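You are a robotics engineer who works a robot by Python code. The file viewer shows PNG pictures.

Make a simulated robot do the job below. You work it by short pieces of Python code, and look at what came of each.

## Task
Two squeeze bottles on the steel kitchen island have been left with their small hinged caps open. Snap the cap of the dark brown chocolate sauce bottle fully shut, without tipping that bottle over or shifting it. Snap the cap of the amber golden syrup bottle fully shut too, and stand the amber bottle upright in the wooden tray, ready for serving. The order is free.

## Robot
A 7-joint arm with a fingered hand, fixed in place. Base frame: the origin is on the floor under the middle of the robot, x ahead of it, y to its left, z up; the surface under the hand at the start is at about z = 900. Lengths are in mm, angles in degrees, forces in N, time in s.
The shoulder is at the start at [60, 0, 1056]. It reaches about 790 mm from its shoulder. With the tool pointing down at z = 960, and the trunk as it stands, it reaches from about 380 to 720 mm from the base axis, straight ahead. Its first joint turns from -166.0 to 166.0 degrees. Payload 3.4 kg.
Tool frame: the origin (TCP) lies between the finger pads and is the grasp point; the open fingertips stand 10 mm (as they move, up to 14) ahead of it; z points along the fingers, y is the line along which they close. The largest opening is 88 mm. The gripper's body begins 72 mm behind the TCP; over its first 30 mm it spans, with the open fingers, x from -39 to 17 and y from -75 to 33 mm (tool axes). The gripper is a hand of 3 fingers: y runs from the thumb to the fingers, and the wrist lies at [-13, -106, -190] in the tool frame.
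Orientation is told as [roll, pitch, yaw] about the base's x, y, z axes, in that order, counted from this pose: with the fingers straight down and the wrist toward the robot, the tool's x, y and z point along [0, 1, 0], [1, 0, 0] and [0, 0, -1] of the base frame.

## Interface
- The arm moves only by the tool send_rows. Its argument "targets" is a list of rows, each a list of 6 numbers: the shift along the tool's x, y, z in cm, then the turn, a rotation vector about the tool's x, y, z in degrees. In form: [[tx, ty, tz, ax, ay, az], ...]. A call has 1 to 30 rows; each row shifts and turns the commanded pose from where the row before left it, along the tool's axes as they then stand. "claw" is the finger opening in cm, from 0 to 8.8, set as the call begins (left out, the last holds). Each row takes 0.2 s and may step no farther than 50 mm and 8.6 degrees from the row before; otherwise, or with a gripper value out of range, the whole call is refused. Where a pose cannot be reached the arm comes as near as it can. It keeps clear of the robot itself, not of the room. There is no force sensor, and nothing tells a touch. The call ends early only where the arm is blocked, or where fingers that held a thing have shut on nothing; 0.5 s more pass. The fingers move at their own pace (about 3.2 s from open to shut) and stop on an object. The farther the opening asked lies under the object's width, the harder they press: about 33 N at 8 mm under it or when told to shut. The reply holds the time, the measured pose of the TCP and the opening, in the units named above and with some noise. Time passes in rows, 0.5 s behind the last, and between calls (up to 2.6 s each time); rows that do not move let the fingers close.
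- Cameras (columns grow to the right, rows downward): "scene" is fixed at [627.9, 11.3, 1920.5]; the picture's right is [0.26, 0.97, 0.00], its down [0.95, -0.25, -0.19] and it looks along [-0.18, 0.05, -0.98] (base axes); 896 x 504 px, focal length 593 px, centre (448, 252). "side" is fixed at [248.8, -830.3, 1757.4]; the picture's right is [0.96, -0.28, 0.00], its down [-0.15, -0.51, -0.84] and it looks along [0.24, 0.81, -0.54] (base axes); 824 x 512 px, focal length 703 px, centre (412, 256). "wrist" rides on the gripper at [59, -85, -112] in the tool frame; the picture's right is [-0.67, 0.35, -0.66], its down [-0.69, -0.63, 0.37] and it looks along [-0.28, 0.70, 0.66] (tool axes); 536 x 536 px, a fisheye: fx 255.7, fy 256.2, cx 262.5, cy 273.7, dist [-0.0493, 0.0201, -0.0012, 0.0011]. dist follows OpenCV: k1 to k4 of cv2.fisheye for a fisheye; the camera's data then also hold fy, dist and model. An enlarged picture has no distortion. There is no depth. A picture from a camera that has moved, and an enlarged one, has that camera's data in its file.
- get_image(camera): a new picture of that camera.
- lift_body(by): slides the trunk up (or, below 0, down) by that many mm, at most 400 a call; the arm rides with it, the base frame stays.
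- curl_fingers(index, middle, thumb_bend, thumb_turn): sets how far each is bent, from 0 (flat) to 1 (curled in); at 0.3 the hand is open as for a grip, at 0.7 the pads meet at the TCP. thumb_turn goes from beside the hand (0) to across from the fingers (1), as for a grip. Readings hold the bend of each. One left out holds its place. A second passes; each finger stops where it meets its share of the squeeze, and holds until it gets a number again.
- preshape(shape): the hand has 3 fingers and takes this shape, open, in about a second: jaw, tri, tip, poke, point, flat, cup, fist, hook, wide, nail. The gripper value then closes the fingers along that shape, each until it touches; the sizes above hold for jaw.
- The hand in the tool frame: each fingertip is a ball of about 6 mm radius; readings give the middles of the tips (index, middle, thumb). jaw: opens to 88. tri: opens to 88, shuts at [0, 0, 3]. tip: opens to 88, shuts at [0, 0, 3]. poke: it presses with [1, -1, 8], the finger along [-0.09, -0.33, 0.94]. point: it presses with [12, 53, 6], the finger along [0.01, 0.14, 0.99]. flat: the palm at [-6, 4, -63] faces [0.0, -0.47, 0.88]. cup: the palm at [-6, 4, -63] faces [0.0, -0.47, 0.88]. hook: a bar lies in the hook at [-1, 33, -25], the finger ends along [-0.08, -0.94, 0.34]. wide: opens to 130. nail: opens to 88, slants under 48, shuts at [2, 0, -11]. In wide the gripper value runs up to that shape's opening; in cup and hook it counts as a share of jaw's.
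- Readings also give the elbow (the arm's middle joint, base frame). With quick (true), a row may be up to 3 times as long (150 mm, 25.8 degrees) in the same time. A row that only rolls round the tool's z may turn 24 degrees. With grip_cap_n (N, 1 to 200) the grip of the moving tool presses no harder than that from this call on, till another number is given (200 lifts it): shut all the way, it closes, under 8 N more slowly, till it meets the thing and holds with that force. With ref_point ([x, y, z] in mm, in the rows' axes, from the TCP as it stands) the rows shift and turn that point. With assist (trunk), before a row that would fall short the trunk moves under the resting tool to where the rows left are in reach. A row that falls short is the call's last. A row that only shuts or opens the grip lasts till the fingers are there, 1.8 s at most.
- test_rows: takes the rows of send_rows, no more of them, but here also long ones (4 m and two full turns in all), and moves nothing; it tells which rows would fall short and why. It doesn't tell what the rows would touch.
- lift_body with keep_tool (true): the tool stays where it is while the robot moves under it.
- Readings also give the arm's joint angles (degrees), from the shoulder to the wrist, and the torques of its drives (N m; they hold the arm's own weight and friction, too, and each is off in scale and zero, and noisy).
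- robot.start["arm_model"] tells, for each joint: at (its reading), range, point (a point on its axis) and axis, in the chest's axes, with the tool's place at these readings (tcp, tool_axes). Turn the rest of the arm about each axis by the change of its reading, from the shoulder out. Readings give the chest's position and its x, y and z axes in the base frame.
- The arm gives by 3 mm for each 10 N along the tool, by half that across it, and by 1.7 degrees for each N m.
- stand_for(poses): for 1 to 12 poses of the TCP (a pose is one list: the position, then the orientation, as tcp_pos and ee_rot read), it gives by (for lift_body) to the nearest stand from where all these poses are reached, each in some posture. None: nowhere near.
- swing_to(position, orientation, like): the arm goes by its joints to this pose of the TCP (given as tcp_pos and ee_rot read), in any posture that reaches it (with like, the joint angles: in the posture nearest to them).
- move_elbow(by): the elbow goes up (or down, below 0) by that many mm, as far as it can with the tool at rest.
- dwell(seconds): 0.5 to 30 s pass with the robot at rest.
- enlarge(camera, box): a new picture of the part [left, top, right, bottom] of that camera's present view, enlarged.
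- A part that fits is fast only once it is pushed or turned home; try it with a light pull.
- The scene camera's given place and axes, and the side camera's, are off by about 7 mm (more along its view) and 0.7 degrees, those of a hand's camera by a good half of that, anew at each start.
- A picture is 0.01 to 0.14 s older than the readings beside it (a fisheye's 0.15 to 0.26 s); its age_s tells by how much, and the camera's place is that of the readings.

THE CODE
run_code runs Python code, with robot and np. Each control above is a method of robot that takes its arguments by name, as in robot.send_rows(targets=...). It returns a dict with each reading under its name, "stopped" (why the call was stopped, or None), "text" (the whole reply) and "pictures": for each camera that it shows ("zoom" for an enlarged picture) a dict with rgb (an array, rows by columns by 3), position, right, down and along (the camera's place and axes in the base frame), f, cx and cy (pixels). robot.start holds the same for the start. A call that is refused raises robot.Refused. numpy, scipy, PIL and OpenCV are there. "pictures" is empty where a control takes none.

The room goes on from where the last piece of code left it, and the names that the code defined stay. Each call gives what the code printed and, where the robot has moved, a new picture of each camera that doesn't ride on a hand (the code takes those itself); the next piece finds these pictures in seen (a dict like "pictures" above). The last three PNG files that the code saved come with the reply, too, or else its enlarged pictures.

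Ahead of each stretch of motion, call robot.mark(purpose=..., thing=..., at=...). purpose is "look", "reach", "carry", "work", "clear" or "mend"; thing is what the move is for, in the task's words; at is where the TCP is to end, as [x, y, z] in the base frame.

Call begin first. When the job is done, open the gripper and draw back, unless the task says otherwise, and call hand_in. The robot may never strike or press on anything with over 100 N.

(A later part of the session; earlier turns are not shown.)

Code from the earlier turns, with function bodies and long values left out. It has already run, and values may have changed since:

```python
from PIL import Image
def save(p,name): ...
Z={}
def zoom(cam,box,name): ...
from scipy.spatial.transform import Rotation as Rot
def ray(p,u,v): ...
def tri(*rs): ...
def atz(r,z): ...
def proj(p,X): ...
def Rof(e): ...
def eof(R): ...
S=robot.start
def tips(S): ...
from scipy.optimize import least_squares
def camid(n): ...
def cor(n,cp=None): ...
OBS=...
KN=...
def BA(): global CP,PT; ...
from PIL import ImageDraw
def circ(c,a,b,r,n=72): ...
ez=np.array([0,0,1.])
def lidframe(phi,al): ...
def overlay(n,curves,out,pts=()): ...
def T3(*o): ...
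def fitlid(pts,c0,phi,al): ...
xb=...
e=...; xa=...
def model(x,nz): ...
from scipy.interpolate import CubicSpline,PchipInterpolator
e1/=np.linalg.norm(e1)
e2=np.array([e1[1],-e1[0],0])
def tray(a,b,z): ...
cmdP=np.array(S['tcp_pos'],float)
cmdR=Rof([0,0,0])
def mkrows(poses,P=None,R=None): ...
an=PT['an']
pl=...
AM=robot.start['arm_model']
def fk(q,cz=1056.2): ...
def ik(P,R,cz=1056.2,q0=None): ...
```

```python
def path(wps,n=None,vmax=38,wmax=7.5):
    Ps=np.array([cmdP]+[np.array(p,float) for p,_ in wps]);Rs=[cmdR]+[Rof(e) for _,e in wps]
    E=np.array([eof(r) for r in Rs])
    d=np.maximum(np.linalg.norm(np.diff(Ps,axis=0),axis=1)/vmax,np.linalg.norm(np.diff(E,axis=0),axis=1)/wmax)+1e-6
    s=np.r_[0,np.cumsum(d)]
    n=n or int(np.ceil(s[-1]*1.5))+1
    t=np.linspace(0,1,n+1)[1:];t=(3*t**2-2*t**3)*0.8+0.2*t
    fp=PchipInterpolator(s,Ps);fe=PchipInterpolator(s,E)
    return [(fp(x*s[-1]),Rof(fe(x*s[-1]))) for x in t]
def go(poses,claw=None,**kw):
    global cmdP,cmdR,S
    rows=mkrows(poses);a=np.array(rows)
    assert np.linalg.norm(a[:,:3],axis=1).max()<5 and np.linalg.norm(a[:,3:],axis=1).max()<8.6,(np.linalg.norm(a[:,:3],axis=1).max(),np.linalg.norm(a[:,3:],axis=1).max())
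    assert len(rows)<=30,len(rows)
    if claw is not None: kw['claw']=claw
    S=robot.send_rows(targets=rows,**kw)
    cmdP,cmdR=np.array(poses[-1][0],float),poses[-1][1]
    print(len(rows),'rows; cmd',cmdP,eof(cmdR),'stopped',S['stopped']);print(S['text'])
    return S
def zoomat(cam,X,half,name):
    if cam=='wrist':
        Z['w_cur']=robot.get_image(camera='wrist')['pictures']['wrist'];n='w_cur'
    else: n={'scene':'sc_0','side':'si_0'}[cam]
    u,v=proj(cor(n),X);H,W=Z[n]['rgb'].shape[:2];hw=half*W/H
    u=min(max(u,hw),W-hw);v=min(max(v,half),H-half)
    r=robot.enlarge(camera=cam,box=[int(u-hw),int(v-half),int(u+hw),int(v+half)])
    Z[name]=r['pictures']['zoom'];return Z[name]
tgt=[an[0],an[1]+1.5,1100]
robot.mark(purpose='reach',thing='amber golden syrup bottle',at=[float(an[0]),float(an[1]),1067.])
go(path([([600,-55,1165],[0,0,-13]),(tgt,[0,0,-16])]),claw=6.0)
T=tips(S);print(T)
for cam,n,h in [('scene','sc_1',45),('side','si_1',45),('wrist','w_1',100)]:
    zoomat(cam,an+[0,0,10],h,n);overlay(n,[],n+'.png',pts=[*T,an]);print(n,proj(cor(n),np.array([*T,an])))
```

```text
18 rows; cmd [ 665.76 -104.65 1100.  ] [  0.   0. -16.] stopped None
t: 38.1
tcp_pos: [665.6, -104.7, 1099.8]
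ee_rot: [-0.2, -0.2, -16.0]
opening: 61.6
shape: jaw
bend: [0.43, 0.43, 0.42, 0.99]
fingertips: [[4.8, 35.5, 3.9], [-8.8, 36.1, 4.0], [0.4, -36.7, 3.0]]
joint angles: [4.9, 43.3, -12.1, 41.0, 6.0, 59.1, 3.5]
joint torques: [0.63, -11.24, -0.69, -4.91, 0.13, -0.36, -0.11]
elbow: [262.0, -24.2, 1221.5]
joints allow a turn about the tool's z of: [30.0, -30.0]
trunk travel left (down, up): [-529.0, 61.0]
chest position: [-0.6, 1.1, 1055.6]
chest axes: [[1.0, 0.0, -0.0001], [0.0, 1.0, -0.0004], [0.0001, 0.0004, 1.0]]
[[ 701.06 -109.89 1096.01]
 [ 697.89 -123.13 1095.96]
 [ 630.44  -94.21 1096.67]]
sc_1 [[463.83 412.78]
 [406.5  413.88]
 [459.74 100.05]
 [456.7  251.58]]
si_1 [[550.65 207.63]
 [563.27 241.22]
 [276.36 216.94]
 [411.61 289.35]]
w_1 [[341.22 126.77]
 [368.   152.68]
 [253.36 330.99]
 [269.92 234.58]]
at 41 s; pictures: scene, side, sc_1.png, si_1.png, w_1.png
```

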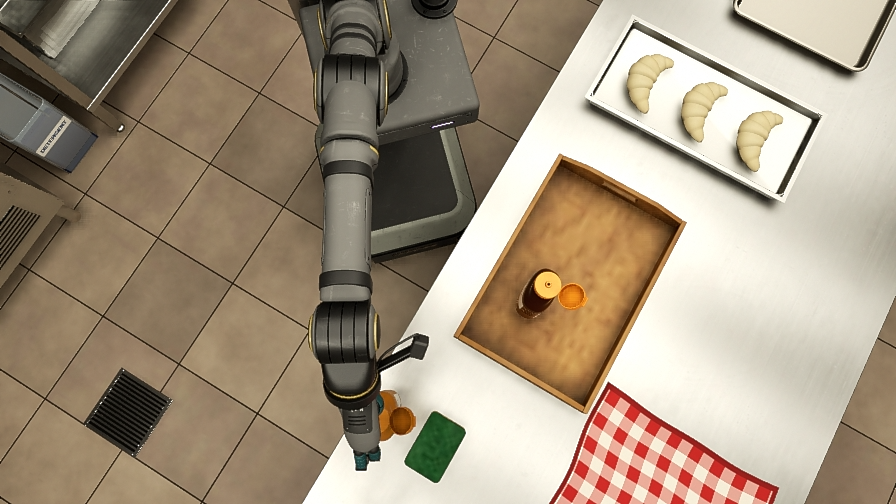

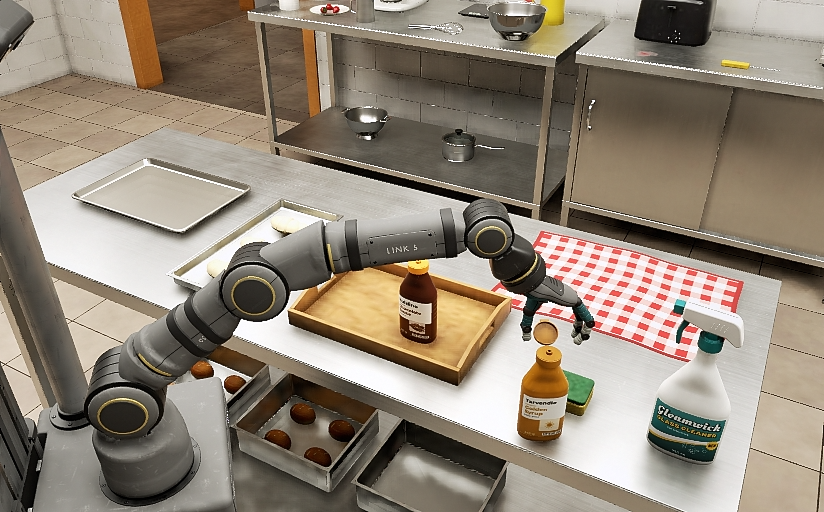

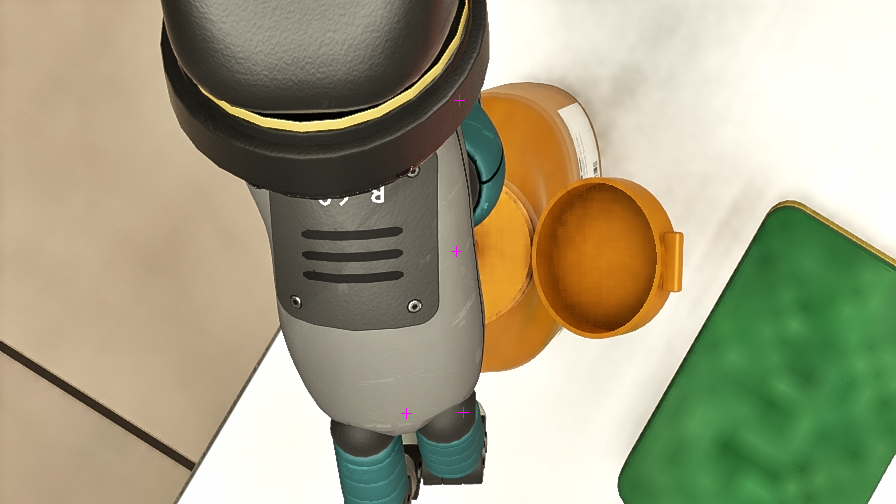

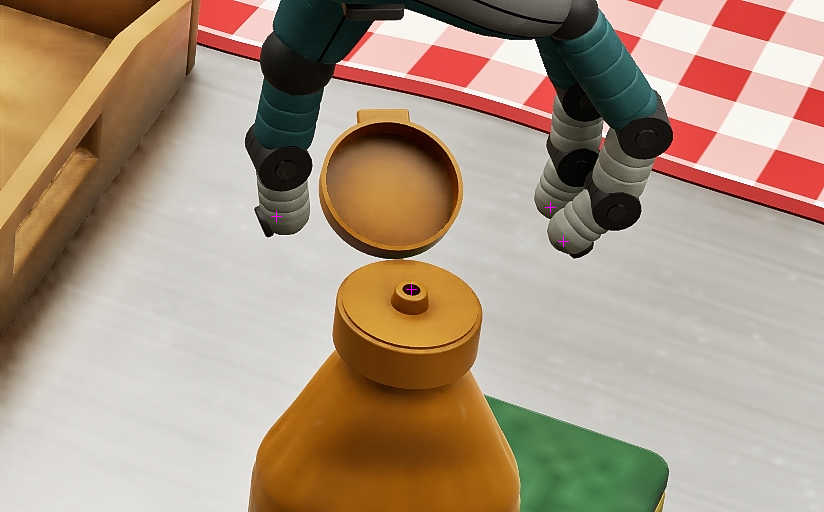

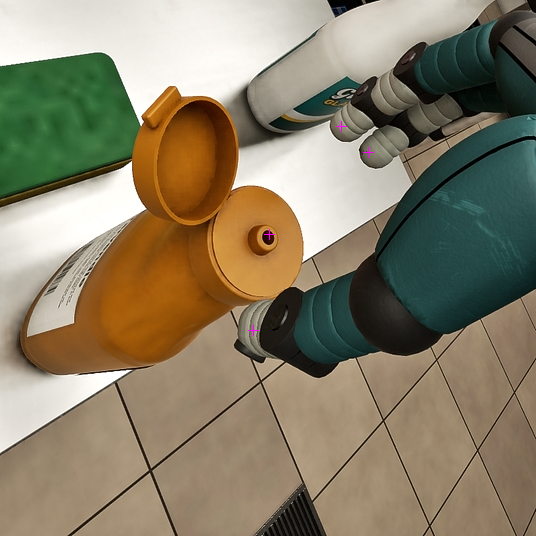

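```python
KN+=[('si_1',T[2],286,212,3),('si_1',T[1],571,232,3),('si_1',T[0],557,197,3),('w_1',T[0],347,125,2.5),('w_1',T[1],376,152,2.5)]
OBS['an']+=[('w_1',269,238,1.5)]
OBS['atab']=[('sc_a',545,294,3),('si_ac',383,41,3),('w_1',158,102,3)]
OBS['btab']=[('sc_b',641,329,3),('si_bc',487,95,3),('w_b0',371,92,3)]
BA()
an=PT['an'];bn=PT['bn']
u,h,_,_=lidframe(74,151)
overlay('si_ac',[circ(an-[0,0,5],u,h,17.6),circ(an-[0,0,6.5],u,h,19),circ(an-[0,0,18],u,h,19)],'o1.png')
```

```text
[[-2.96 -1.38  3.41  0.44 -0.15 -0.29]
 [-4.81 -0.99  3.4  -0.12 -0.33  0.19]
 [-0.66 -2.25 -6.41 -0.13 -0.23 -0.05]]
res [ 0.    0.31 -0.17 -0.25 -0.14  0.32  0.05 -0.05  0.42 -0.19 -0.27  0.55
 -0.05  0.19  1.01  0.25 -0.45  0.31 -0.26 -0.16  0.53  0.42 -0.22 -0.26
 -0.15  0.21 -0.23 -0.22  0.38 -1.34  0.83  0.1   0.85 -0.2   0.41 -0.36
  0.11  0.24  0.44  0.16 -0.07  0.04 -0.22  0.13  0.12 -0.37  0.02  0.41
 -0.44  0.06  0.18 -0.1  -0.07 -0.53 -0.09  0.   -0.19 -0.54 -0.61 -0.2
  1.24 -0.73  0.92 -0.53  1.71 -1.05 -1.   -0.55 -0.21  0.38  0.17  0.87
 -0.72  0.28 -1.64 -0.18  0.19  0.09 -0.07 -0.22]
bn [ 544.72  177.21 1079.35] [0.6  0.77 0.85]
an [ 664.24 -105.88 1071.4 ] [0.48 0.52 0.66]
A [315.55 290.25 937.47] [1.18 1.6  1.79]
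B [488.39 462.54 937.4 ] [1.41 2.23 1.83]
C [746.25 204.18 937.29] [1.47 1.7  1.81]
D [574.1   30.7  937.18] [1.11 1.29 1.71]
cl [939.32 475.82 904.45] [2.59 2.98 3.51]
atab [ 679.39  -52.25 1087.27] [0.6  0.65 0.87]
btab [ 583.78  216.03 1096.02] [0.74 0.96 1.08]
at 41 s; pictures: o1.png
```

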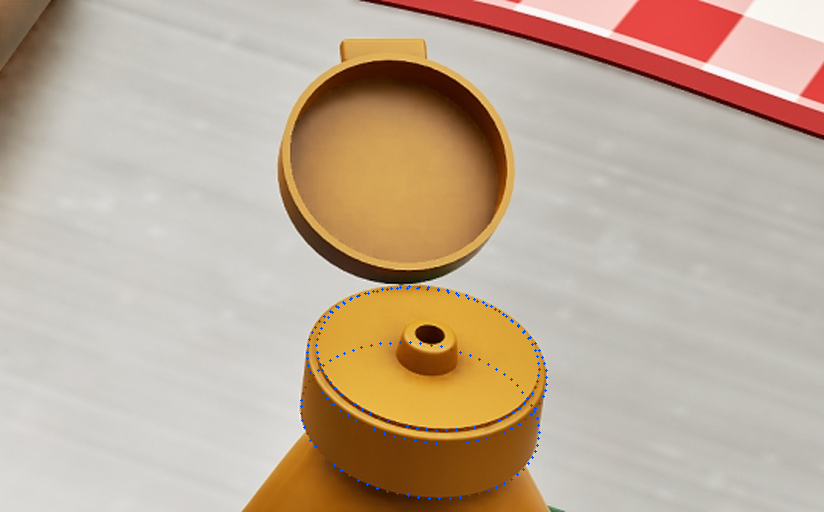

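```python
gp=np.array([664.6,-104.7,1063.0])
robot.mark(purpose='reach',thing='amber golden syrup bottle',at=gp.tolist())
go(path([(gp,[0,0,-16])],n=5),claw=5.2)
go([(cmdP,cmdR)],claw=2.8,grip_cap_n=20)
T=tips(S);print(T)
for cam,n,h in [('side','si_2',45),('wrist','w_2',100)]:
    zoomat(cam,an+[0,0,0],h,n);overlay(n,[],n+'.png',pts=[*T,an]);print(n,proj(cor(n),np.array([*T,an])))
```

```text
5 rows; cmd [ 664.6 -104.7 1063. ] [  0.   0. -16.] stopped None
t: 43.5
tcp_pos: [665.7, -105.9, 1063.4]
ee_rot: [-0.2, -0.1, -16.0]
opening: 52.9
shape: jaw
bend: [0.47, 0.46, 0.45, 1.0]
fingertips: [[5.1, 31.8, 2.4], [-8.9, 32.4, 3.7], [-0.2, -32.0, 3.5]]
joint angles: [4.0, 41.1, -12.0, 51.6, 5.7, 50.9, 3.3]
joint torques: [-0.03, -11.95, -1.06, -4.4, 0.04, -0.53, -0.08]
elbow: [253.0, -20.6, 1227.3]
joints allow a turn about the tool's z of: [40.0, -40.0]
trunk travel left (down, up): [-529.0, 61.0]
chest position: [-0.6, 1.1, 1055.6]
chest axes: [[1.0, 0.0, -0.0001], [0.0, 1.0, -0.0004], [0.0001, 0.0004, 1.0]]
1 rows; cmd [ 664.6 -104.7 1063. ] [  0.   0. -16.] stopped None
t: 45.4
tcp_pos: [665.7, -105.9, 1063.3]
ee_rot: [-0.2, -0.2, -16.1]
opening: 29.0
shape: jaw
bend: [0.57, 0.57, 0.55, 1.0]
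fingertips: [[6.1, 20.6, 3.3], [-9.0, 21.3, 2.5], [-0.2, -23.4, 2.2]]
joint angles: [3.9, 41.0, -12.1, 51.7, 5.7, 50.8, 3.3]
joint torques: [0.04, -12.05, -0.92, -4.87, 0.09, -0.59, -0.07]
elbow: [253.0, -20.6, 1227.3]
joints allow a turn about the tool's z of: [40.0, -40.0]
trunk travel left (down, up): [-529.0, 61.0]
chest position: [-0.6, 1.1, 1055.6]
chest axes: [[1.0, 0.0, -0.0001], [0.0, 1.0, -0.0004], [0.0001, 0.0004, 1.0]]
[[ 687.19 -105.77 1060.05]
 [ 683.67 -120.46 1060.91]
 [ 643.17  -99.61 1061.02]]
si_2 [[489.73 277.26]
 [503.3  312.52]
 [327.57 291.11]
 [414.97 260.7 ]]
w_2 [[252.75 178.78]
 [287.35 208.22]
 [210.17 312.36]
 [267.07 237.61]]
at 48 s; pictures: scene, side, si_2.png, w_2.png
```

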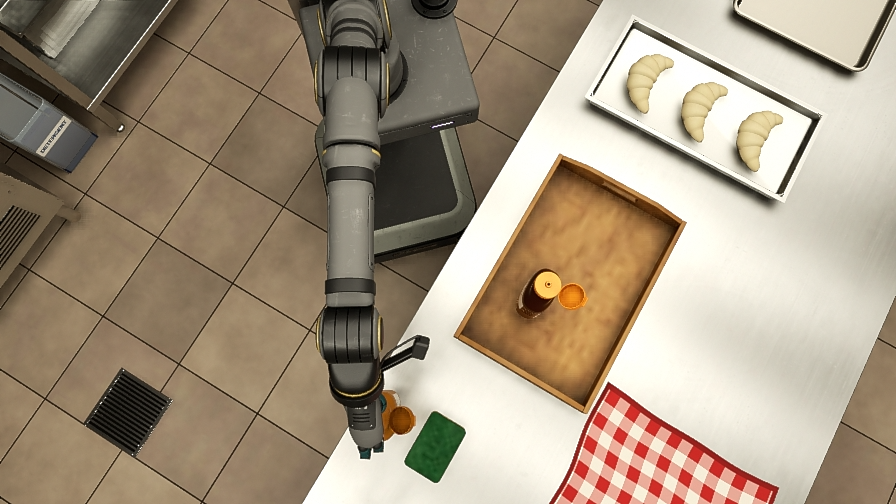

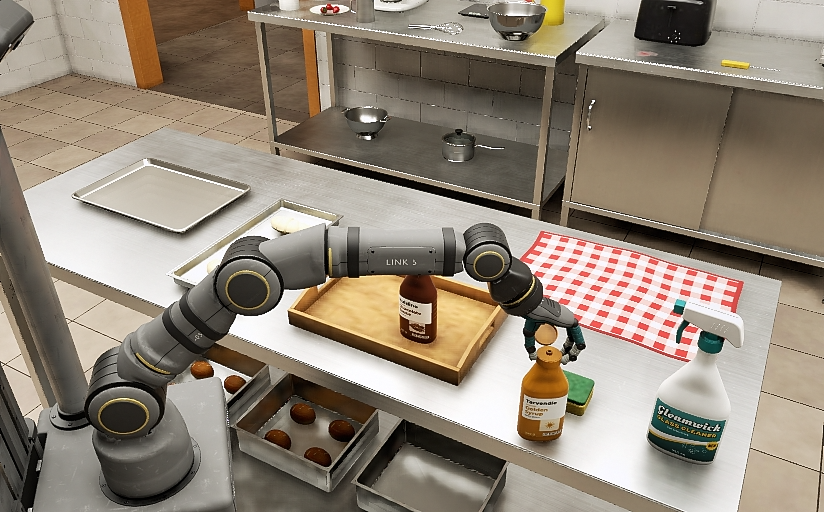

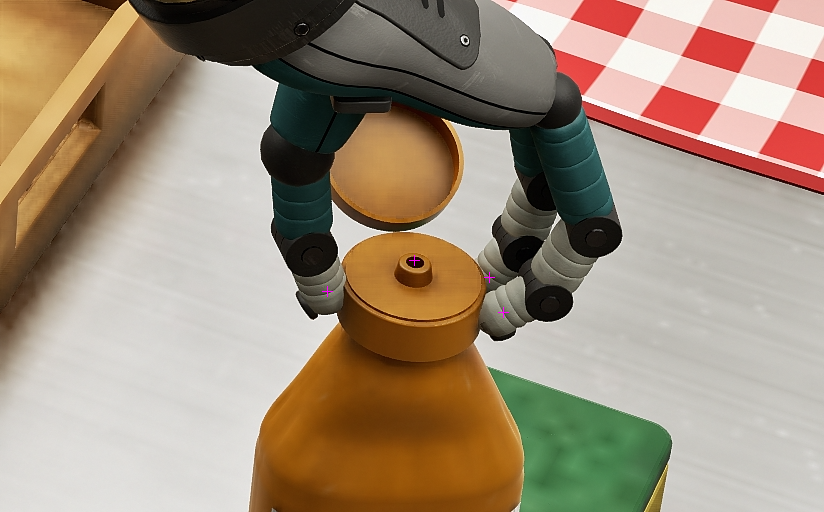

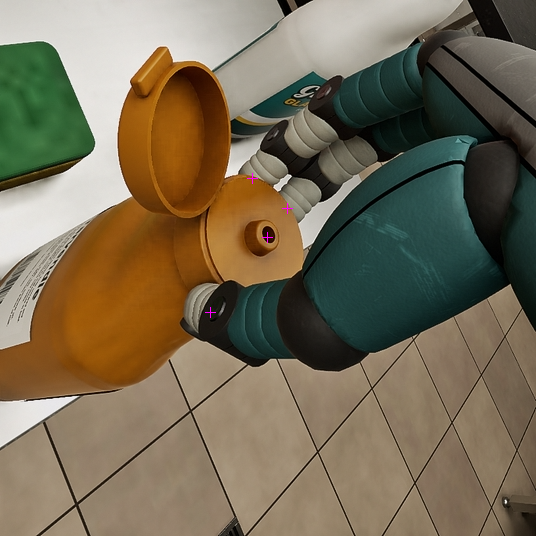

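```python
go([(cmdP,cmdR)],claw=0,grip_cap_n=20)
T=tips(S);print(T)
for cam,n,h in [('side','si_3',45),('wrist','w_3',100)]:
    zoomat(cam,an+[0,0,0],h,n);overlay(n,[],n+'.png',pts=[*T,an]);print(n,proj(cor(n),np.array([*T,an])))
```

```text
1 rows; cmd [ 664.6 -104.7 1063. ] [  0.   0. -16.] stopped None
t: 51.6
tcp_pos: [665.9, -105.7, 1063.3]
ee_rot: [-0.2, -0.2, -16.1]
opening: 28.4
shape: jaw
bend: [0.57, 0.58, 0.55, 1.0]
fingertips: [[5.2, 20.2, 3.1], [-8.8, 20.0, 2.5], [-0.1, -22.8, 3.1]]
joint angles: [3.9, 41.1, -12.1, 51.6, 5.7, 50.8, 3.4]
joint torques: [0.33, -11.52, -0.97, -4.8, 0.05, -0.36, -0.08]
elbow: [253.0, -20.6, 1227.3]
joints allow a turn about the tool's z of: [40.0, -40.0]
trunk travel left (down, up): [-529.0, 61.0]
chest position: [-0.5, 1.1, 1055.6]
chest axes: [[1.0, 0.0, -0.0002], [0.0, 1.0, -0.0004], [0.0002, 0.0004, 1.0]]
[[ 686.76 -106.32 1060.25]
 [ 682.68 -119.71 1060.9 ]
 [ 643.97  -99.49 1060.12]]
si_3 [[489.27 278.3 ]
 [498.54 311.43]
 [329.88 292.84]
 [414.97 260.7 ]]
w_3 [[251.71 180.36]
 [282.63 209.74]
 [205.87 309.33]
 [264.54 237.36]]
at 54 s; pictures: scene, side, si_3.png, w_3.png
```

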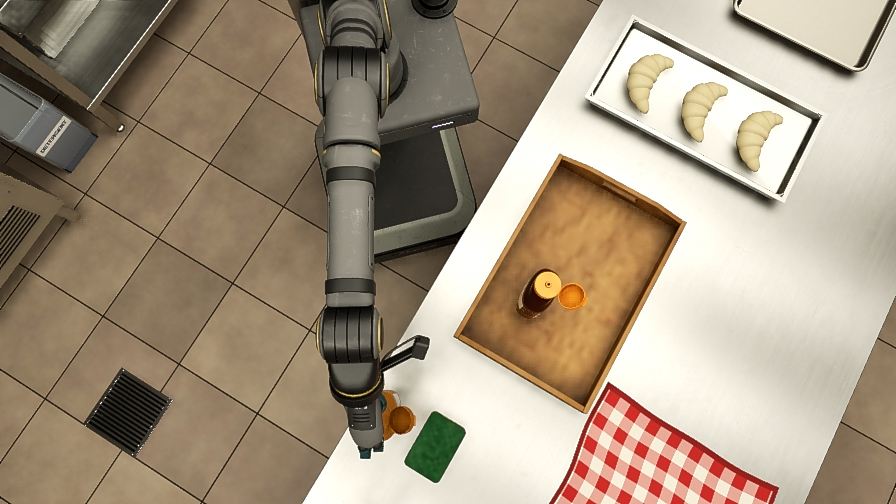

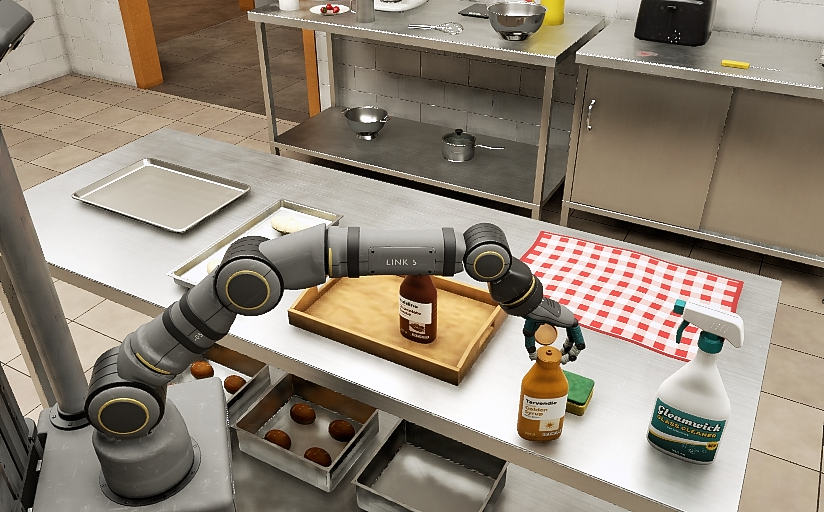

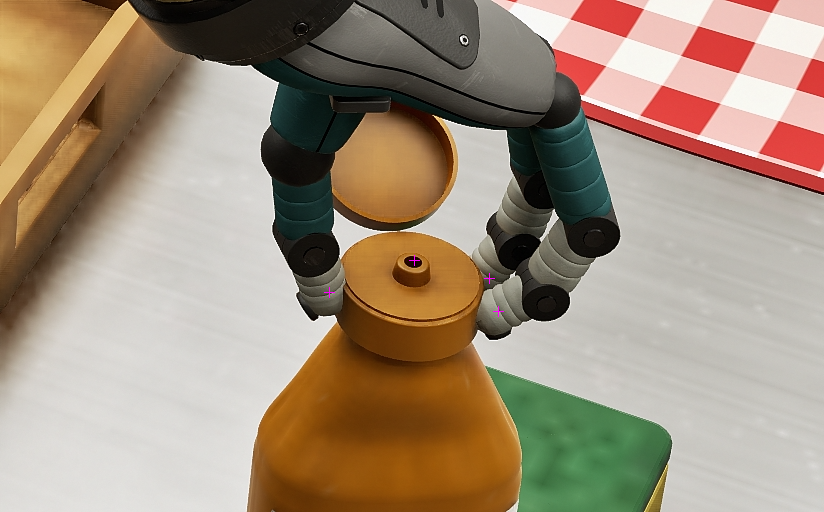

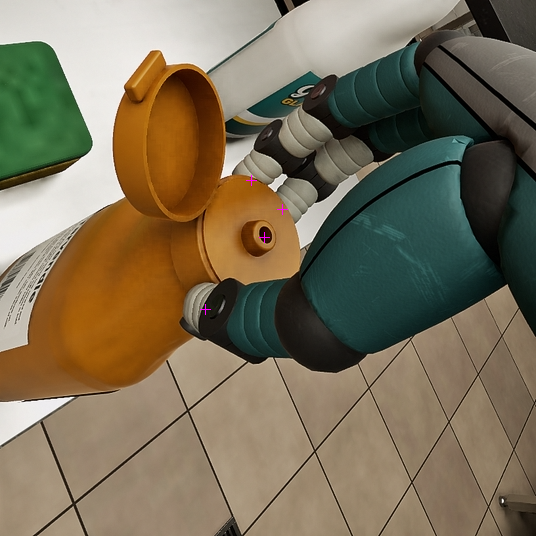

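```python
e1=PT['A']-PT['D'];e1[2]=0;e1/=np.linalg.norm(e1);e2=np.array([e1[1],-e1[0],0])
place=tray(250,100,1071.0);print(place, (bn-PT['D'])@e1,(bn-PT['D'])@e2,(an-PT['D'])@e1,(an-PT['D'])@e2)
print('edge',[(atz(ray(cor('sc_0'),*p),902)-PT['D'])@e2 for p in [(303,503),(605,0)]])
robot.mark(purpose='carry',thing='amber golden syrup bottle',at=place.tolist())
go(path([(gp+[0,0,25],[0,0,-16])],n=4))
T=tips(S)
for cam,n,h in [('side','si_4',90),('wrist','w_4',100)]:
    zoomat(cam,an+[0,0,25 if cam=='wrist' else -40],h,n);overlay(n,[],n+'.png',pts=[*T,an+[0,0,25]])
```

```text
[ 468.51  278.39 1071.  ] 124.53334145870866 82.5845879532302 -160.3749798758457 -32.52907298047357
edge [np.float64(-75.96429142891905), np.float64(-73.16902649820526)]
4 rows; cmd [ 664.6 -104.7 1088. ] [  0.   0. -16.] stopped None
t: 56.0
tcp_pos: [666.0, -105.4, 1087.5]
ee_rot: [-0.2, -0.1, -16.0]
opening: 27.7
shape: jaw
bend: [0.57, 0.58, 0.55, 1.0]
fingertips: [[5.2, 20.2, 3.1], [-8.8, 20.0, 2.5], [-0.1, -22.8, 3.1]]
joint angles: [4.6, 42.2, -12.0, 45.0, 5.8, 56.2, 3.4]
joint torques: [0.49, -13.21, -1.1, -6.27, 0.07, -0.74, -0.08]
elbow: [261.0, -24.5, 1225.7]
joints allow a turn about the tool's z of: [30.0, -30.0]
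trunk travel left (down, up): [-529.0, 61.0]
chest position: [-0.3, 1.1, 1055.6]
chest axes: [[1.0, 0.0, -0.0004], [0.0, 1.0, -0.0003], [0.0004, 0.0003, 1.0]]
at 58 s; pictures: scene, side, si_4.png, w_4.png
```

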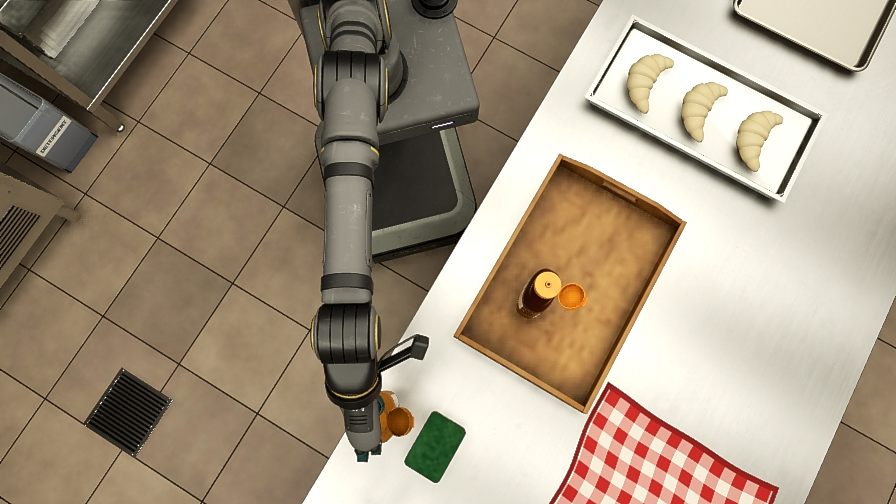

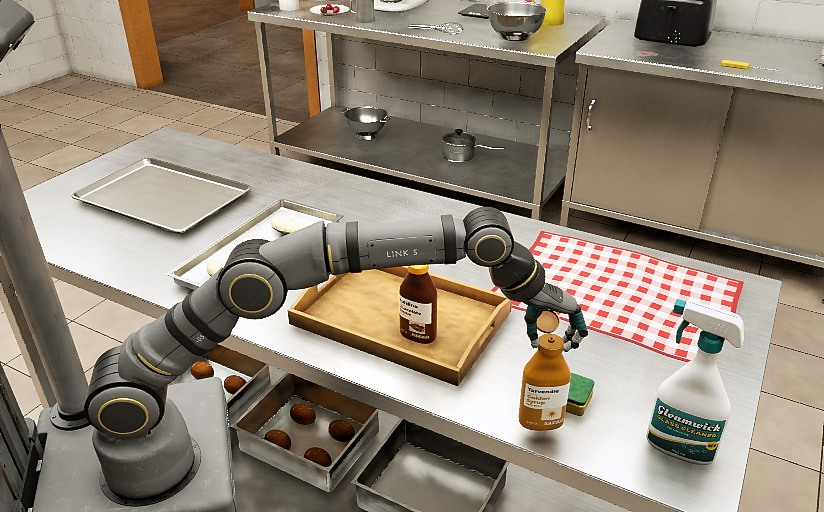

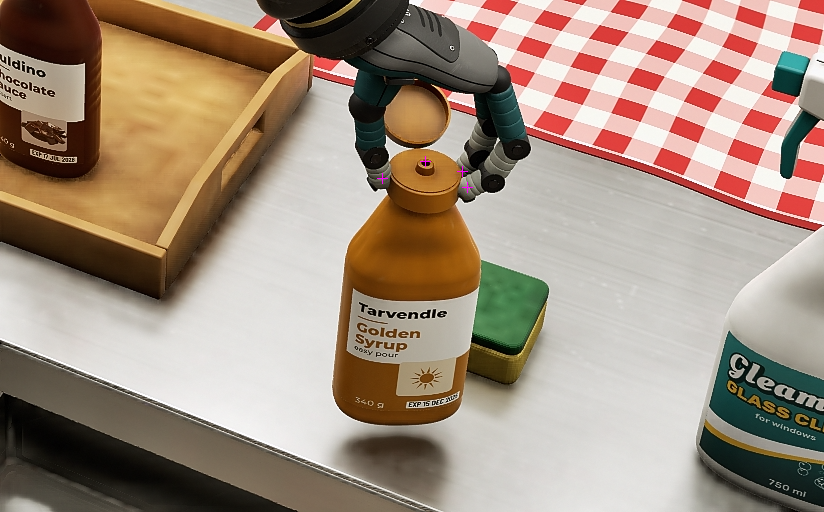

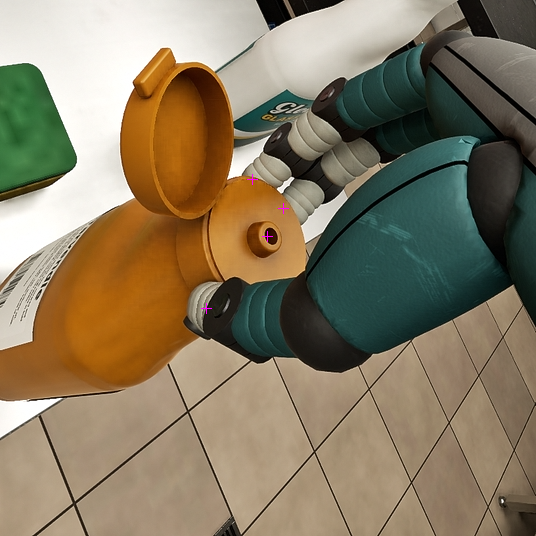

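```python
wp=[(tray(-120,-30,1125),[0,0,-18]),(tray(0,-18,1140),[0,0,-29]),(tray(125,-12,1140),[0,0,-39]),(tray(205,5,1135),[0,0,-43]),(tray(244,62,1122),[0,0,-45]),(tray(250,97,1097),[0,0,-45]),(tray(250,100,1081),[0,0,-45])]
ps=path(wp,n=28)
print(robot.test_rows(targets=mkrows(ps))['text'].split('\n')[0])
go(ps)
T=tips(S)
guess=np.array(S['tcp_pos'])+[0,0,8]
for cam,n,h in [('side','si_5',75),('wrist','w_5',130),('scene','sc_5',60)]:
    zoomat(cam,guess+[0,0,-30 if cam=='wrist' else -60],h,n);overlay(n,[],n+'.png',pts=[*T,guess,guess-[0,0,169]])
```

```text
every row is in reach
28 rows; cmd [ 468.51  278.39 1081.  ] [  0.   0. -45.] stopped None
t: 68.3
tcp_pos: [468.4, 277.5, 1080.1]
ee_rot: [-0.1, 0.1, -44.8]
opening: 26.8
shape: jaw
bend: [0.58, 0.58, 0.57, 1.0]
fingertips: [[5.2, 20.2, 3.1], [-10.5, 20.0, 2.6], [-1.0, -23.3, 2.8]]
joint angles: [-49.7, 30.3, -5.1, 64.8, -34.5, 86.2, 92.8]
joint torques: [0.22, -12.06, -0.93, -5.25, -0.76, -0.06, -0.03]
elbow: [165.4, 120.6, 1265.4]
joints allow a turn about the tool's z of: [30.0, -170.0]
trunk travel left (down, up): [-529.0, 61.0]
chest position: [1.2, 0.8, 1055.3]
chest axes: [[1.0, 0.0, 0.0], [0.0, 1.0, -0.0013], [0.0, 0.0013, 1.0]]
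at 71 s; pictures: scene, side, si_5.png, w_5.png, sc_5.png
```

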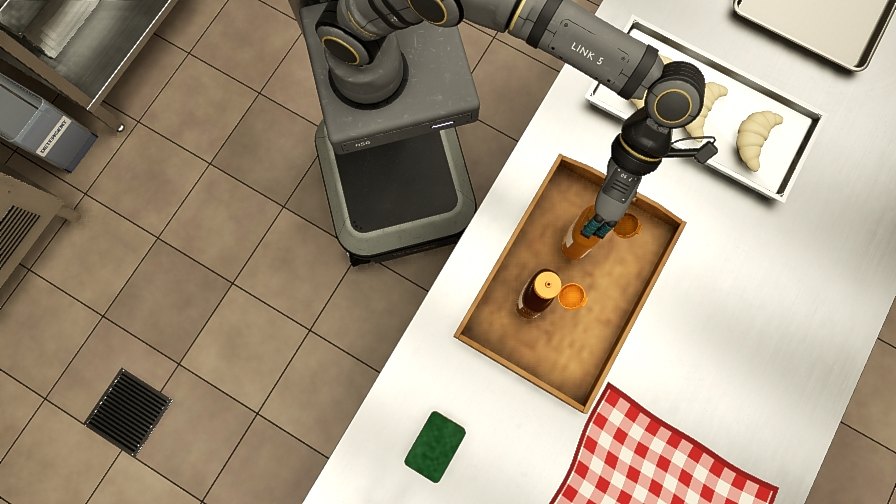

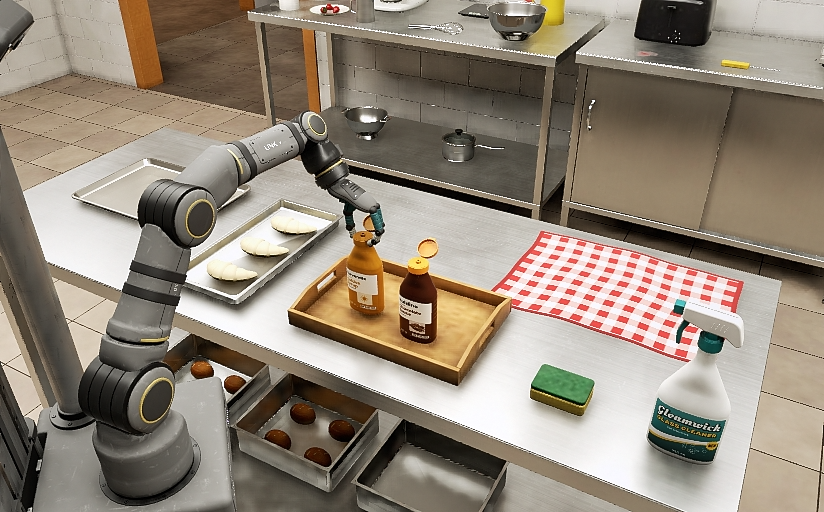

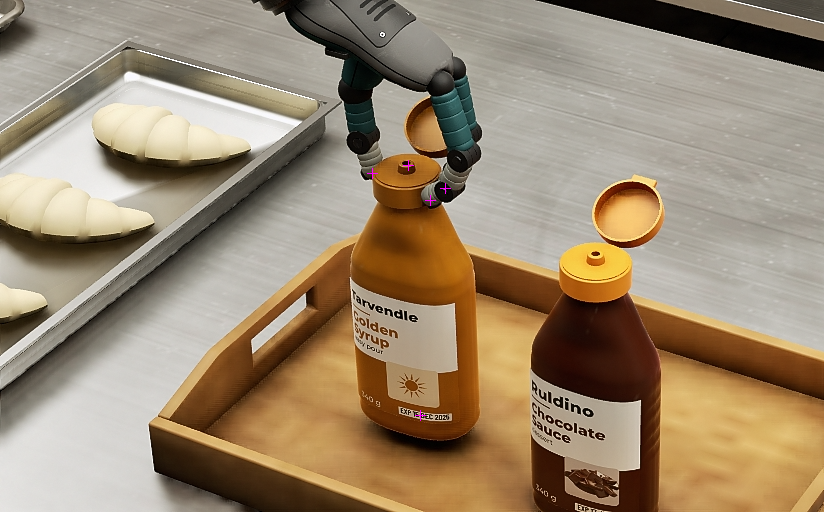

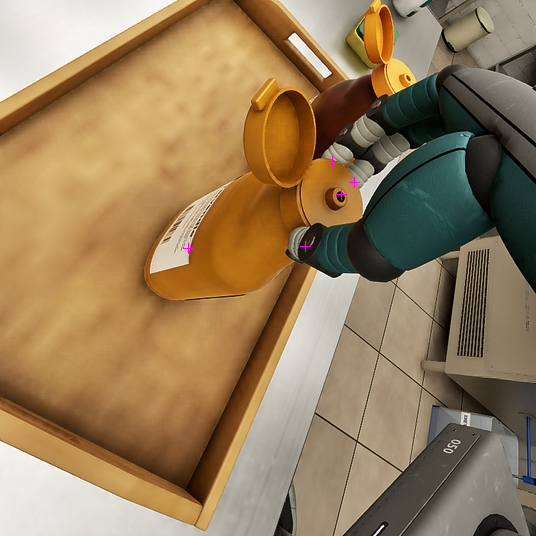

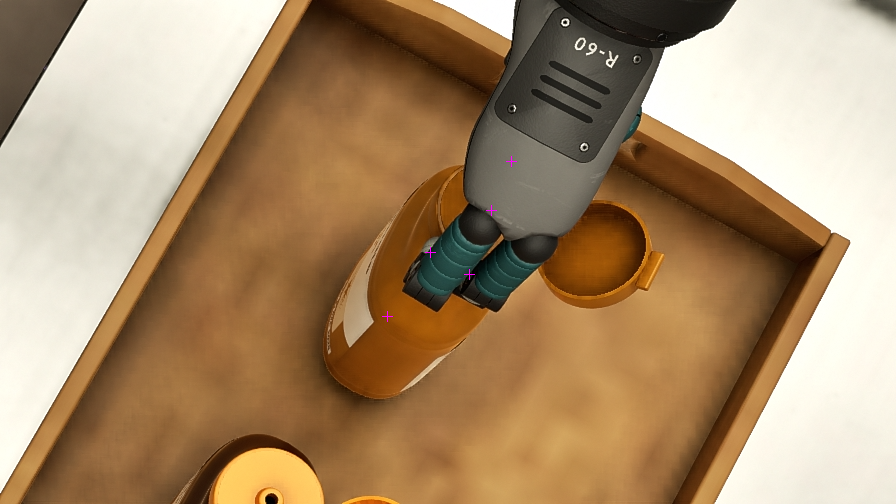

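```python
go(path([(tray(250,100,1070.3),[0,0,-45])],n=4))
zoomat('side',guess+[0,0,-60],75,'si_6');overlay('si_6',[],'si_6.png',pts=[[*guess[:2],bn[2]]])
```

```text
4 rows; cmd [ 468.51  278.39 1070.3 ] [  0.   0. -45.] stopped None
t: 76.3
tcp_pos: [467.9, 278.2, 1071.8]
ee_rot: [-0.1, 0.1, -44.8]
opening: 26.9
shape: jaw
bend: [0.58, 0.58, 0.6, 1.0]
fingertips: [[5.2, 20.2, 3.1], [-10.5, 20.0, 2.6], [-1.0, -23.3, 2.8]]
joint angles: [-49.7, 30.2, -5.1, 66.6, -34.5, 84.7, 93.9]
joint torques: [0.45, -11.35, -1.04, -4.88, -0.63, -0.04, -0.09]
elbow: [165.4, 120.6, 1265.4]
joints allow a turn about the tool's z of: [30.0, -180.0]
trunk travel left (down, up): [-529.0, 61.0]
chest position: [1.2, 0.7, 1055.3]
chest axes: [[1.0, 0.0, 0.0001], [0.0, 1.0, -0.0012], [-0.0001, 0.0012, 1.0]]
at 77 s; pictures: scene, side, si_6.png
```

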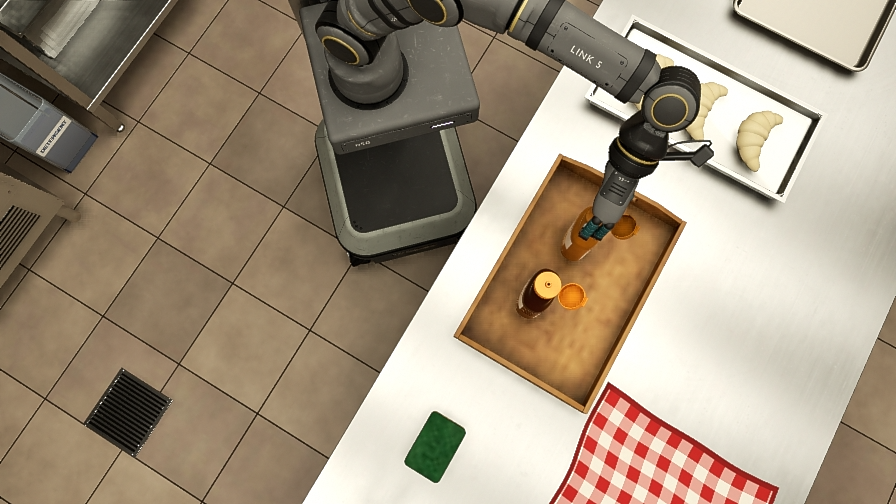

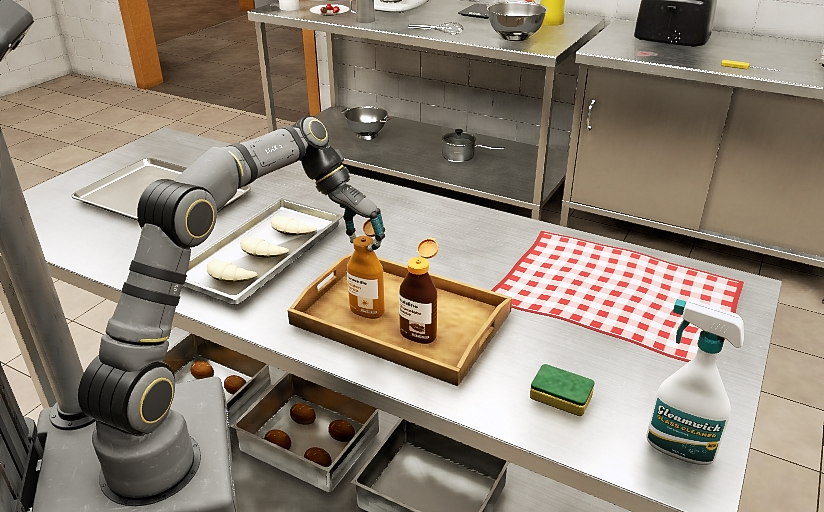

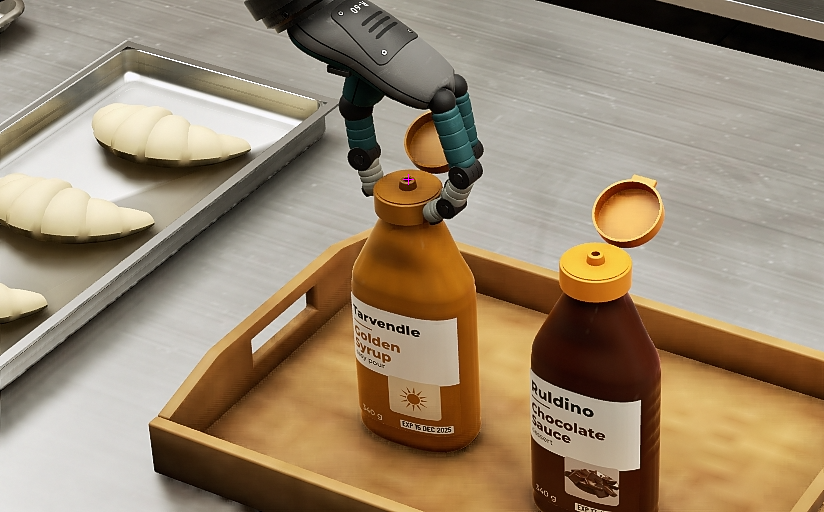

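```python
robot.mark(purpose='clear',thing='amber golden syrup bottle',at=tray(250,100,1115).tolist())
go([(cmdP,cmdR)],claw=5.4,grip_cap_n=200)
robot.mark(purpose='reach',thing='cap of the amber golden syrup bottle',at=tray(250,165,1085).tolist())
ps=path([(tray(250,100,1100),[0,0,-45])],n=3)
P0,R0_=cmdP,cmdR
cmdP,cmdR=ps[-1]
ps+=path([(tray(250,102,1122),[0,0,-38]),(tray(250,130,1137),[0,4,5]),(tray(250,165,1130),[0,8,45])],n=19)
cmdP,cmdR=P0,R0_
print(robot.test_rows(targets=mkrows(ps))['text'].split('\n')[0])
go(ps)
S=robot.preshape(shape='poke');print(S['text'])
T=tips(S);guess=tray(250,100,bn[2])
for cam,n,h in [('side','si_7',45),('wrist','w_7',100),('scene','sc_7',45)]:
    zoomat(cam,guess+30*e2+[0,0,25],h,n);overlay(n,[],n+'.png',pts=[*T,guess]);print(n,proj(cor(n),np.array([*T,guess])))
```

```text
1 rows; cmd [ 468.51  278.39 1070.3 ] [  0.   0. -45.] stopped None
t: 79.4
tcp_pos: [468.0, 277.5, 1069.8]
ee_rot: [-0.1, 0.1, -44.8]
opening: 56.5
shape: jaw
bend: [0.45, 0.45, 0.44, 0.99]
fingertips: [[5.1, 33.1, 3.8], [-10.0, 32.4, 3.2], [-0.1, -33.3, 3.5]]
joint angles: [-49.7, 30.1, -5.1, 67.0, -34.5, 84.5, 94.0]
joint torques: [0.15, -9.87, -0.65, -4.6, -0.37, 0.0, -0.08]
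elbow: [165.9, 121.1, 1265.4]
joints allow a turn about the tool's z of: [30.0, -180.0]
trunk travel left (down, up): [-529.0, 61.0]
chest position: [1.0, 0.6, 1055.3]
chest axes: [[1.0, 0.0, 0.0003], [0.0, 1.0, -0.0011], [-0.0003, 0.0011, 1.0]]
every row is in reach
22 rows; cmd [ 514.56  324.27 1130.  ] [ 0.  8. 45.] stopped None
t: 85.2
tcp_pos: [515.3, 324.2, 1129.4]
ee_rot: [-0.1, 8.1, 45.0]
opening: 56.5
shape: jaw
bend: [0.45, 0.45, 0.44, 0.99]
fingertips: [[5.1, 33.1, 3.8], [-10.0, 32.4, 3.2], [-0.1, -33.3, 3.5]]
joint angles: [-24.7, 37.6, 16.8, 42.7, -6.0, 72.0, -9.1]
joint torques: [-0.15, -10.52, 0.5, -4.63, 0.14, -0.29, -0.05]
elbow: [223.3, 85.5, 1239.0]
joints allow a turn about the tool's z of: [50.0, -20.0]
trunk travel left (down, up): [-529.0, 61.0]
chest position: [1.2, 0.5, 1055.3]
chest axes: [[1.0, 0.0, 0.0001], [0.0, 1.0, -0.0011], [-0.0001, 0.0011, 1.0]]
t: 87.2
tcp_pos: [515.2, 324.3, 1129.7]
ee_rot: [-0.2, 8.0, 44.9]
opening: 0.0
shape: poke
bend: [0.68, 0.91, 1.0, 0.93]
fingertips: [[1.8, 3.6, 4.2], [-8.6, -2.0, -37.5], [10.0, 1.8, -32.9]]
joint angles: [-24.7, 37.6, 16.8, 42.7, -6.0, 72.0, -9.0]
joint torques: [0.34, -10.69, 0.51, -4.48, 0.06, -0.29, -0.1]
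elbow: [223.3, 85.5, 1239.0]
trunk travel left (down, up): [-529.0, 61.0]
chest position: [1.2, 0.5, 1055.3]
chest axes: [[1.0, 0.0, 0.0001], [0.0, 1.0, -0.001], [-0.0001, 0.001, 1.0]]
si_7 [[469.66 155.  ]
 [493.14  47.91]
 [450.01  46.23]
 [369.69 366.31]]
w_7 [[409.12  89.98]
 [513.55  90.91]
 [466.05  45.68]
 [247.29 261.93]]
sc_7 [[619.1  306.91]
 [661.74 302.99]
 [701.32 247.98]
 [321.55 221.97]]
at 90 s; pictures: scene, side, si_7.png, w_7.png, sc_7.png
```

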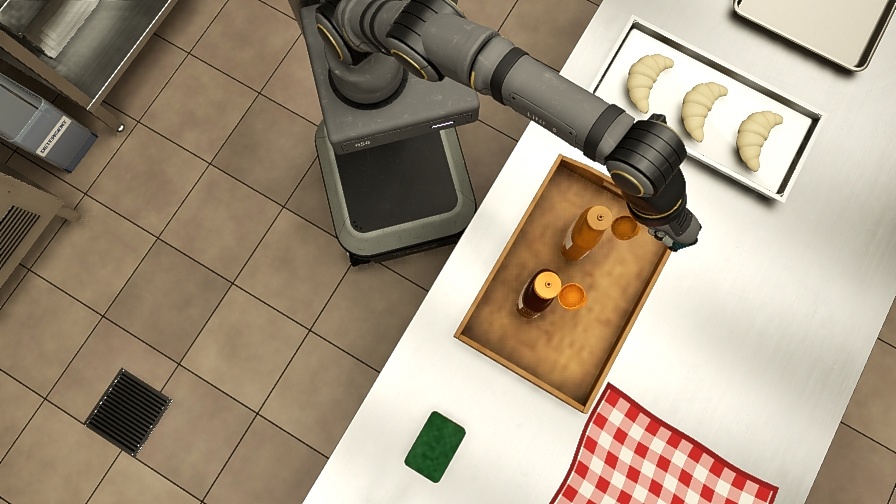

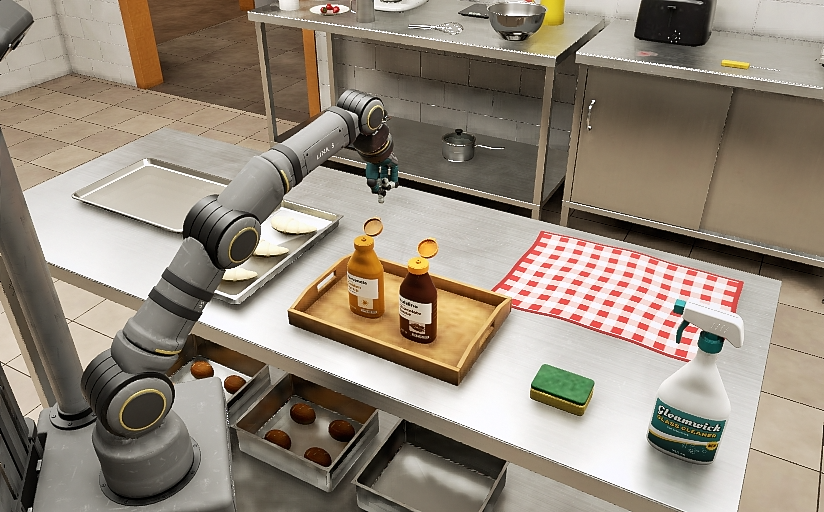

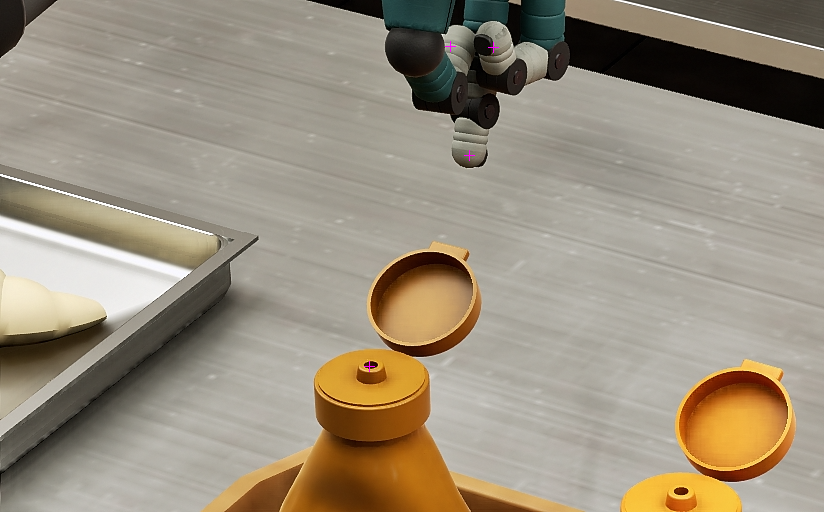

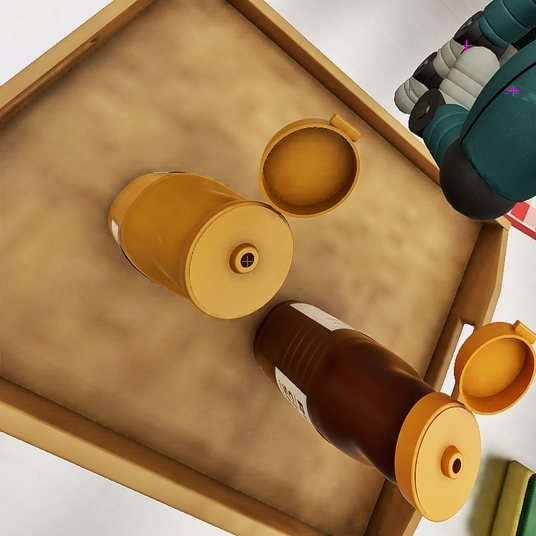

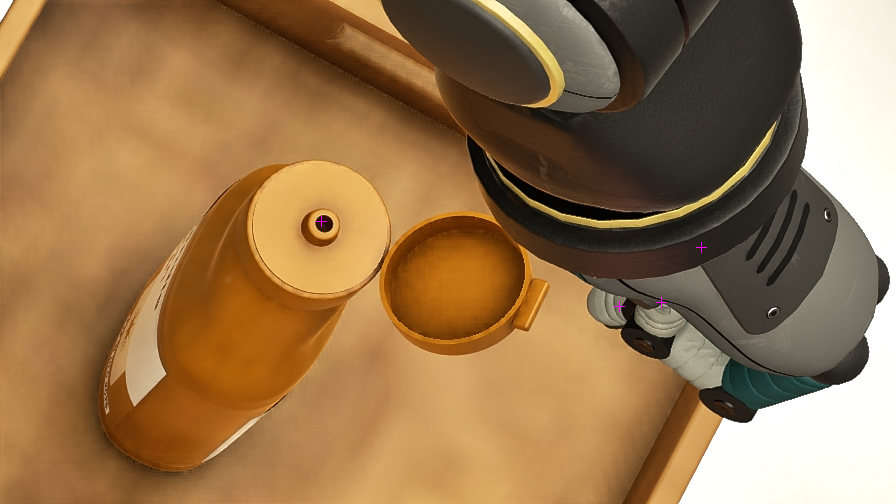

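```python
OBS['an2']=[('sc_7',324,223,1.5),('si_7',371,365,1.5),('w_7',248,260,1.5)]
OBS['atab2']=[('sc_7',537,306,3),('si_7',451,246,3),('w_7',348,125,3)]
OBS['bn']+=[('w_7',457,465,1.5)]
BA()
an2=PT['an2'];bn=PT['bn']
def totool(X): return Rof(S['ee_rot']).T@(X-np.array(S['tcp_pos']))
for nm,o in [('tip',[('si_7',469,150),('w_7',409,96),('sc_7',612,302)]),('thumbIP',[('si_7',440,96),('w_7',429,116)]),('thumbMCP',[('si_7',413,51),('w_7',480,179)])]:
    X,e=T3(*o);print(nm,X,e,totool(X))
d=PT['atab2']-an2;print(np.degrees(np.arctan2(d[1],d[0])),np.hypot(*d[:2]),d[2])
d=PT['btab']-bn;print(np.degrees(np.arctan2(d[1],d[0])),np.hypot(*d[:2]),d[2])
zoomat('wrist',T[0]+[0,0,15],55,'w_8');overlay('w_8',[],'w_8.png',pts=T)
zoomat('side',T[0]+[0,0,25],35,'si_8');overlay('si_8',[],'si_8.png',pts=T)
```

```text
[[-2.6  -1.15  3.41  0.46 -0.19 -0.32]
 [-4.02 -1.84  3.25 -0.17 -0.37  0.19]
 [-0.55 -2.45 -6.78 -0.18 -0.26 -0.11]]
res [ 0.15  0.33 -0.14 -0.17 -0.31  0.35  0.16  0.22 -0.02 -0.06  0.4  -0.2
 -0.33  0.48  0.    0.11  0.92  0.27 -0.38  0.28 -0.22 -0.21  0.51  0.35
 -0.17 -0.23 -0.16  0.2  -0.22 -0.23  0.38 -1.35  0.82  0.19  0.79 -0.29
  0.37 -0.37  0.14  0.25  0.42  0.09 -0.03  0.06 -0.2   0.11  0.13 -0.29
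  0.04  0.4  -0.42  0.04  0.17 -0.04 -0.1   0.08 -0.08 -0.09 -0.03 -0.08
 -0.11 -0.16 -0.18  0.29  0.57 -0.28  0.06 -0.61  0.03 -0.09 -0.11 -0.49
 -0.54 -0.16  1.2  -0.69  0.87 -0.51  1.67 -1.16 -0.99 -0.61 -0.2   0.35
  0.2   0.83 -0.76  0.3  -1.72 -0.18  0.18  0.07 -0.07 -0.17]
bn [ 544.52  177.23 1079.08] [0.5  0.54 0.72]
an [ 664.2  -105.9  1071.37] [0.47 0.49 0.62]
A [315.   290.2  937.11] [0.87 1.15 1.61]
B [487.86 462.57 937.04] [1.18 1.59 1.64]
C [745.97 204.21 936.94] [1.37 1.53 1.64]
D [573.9   30.59 936.87] [1.08 1.18 1.55]
cl [938.93 476.05 903.69] [2.37 2.55 3.17]
atab [ 679.35  -52.22 1087.18] [0.58 0.59 0.82]
btab [ 583.55  216.04 1095.79] [0.64 0.77 0.98]
an2 [ 468.71  278.74 1079.34] [0.55 0.55 0.95]
atab2 [ 506.08  319.22 1095.68] [0.77 0.91 1.42]
tip [ 514.56  325.37 1127.51] [0.6, 0.6, 0.1] [1.22 0.6  2.12]
thumbIP [ 503.2   317.62 1152.75] [1.2, 1.2] [  3.67 -16.29 -21.  ]
thumbMCP [ 492.38  302.   1179.32] [0.1, 0.1] [  0.16 -38.5  -44.69]
47.287679780518005 55.09356711258045 16.341658008851937
44.841369707268086 55.042515676883994 16.714228646962738
at 95 s; pictures: w_8.png, si_8.png
```

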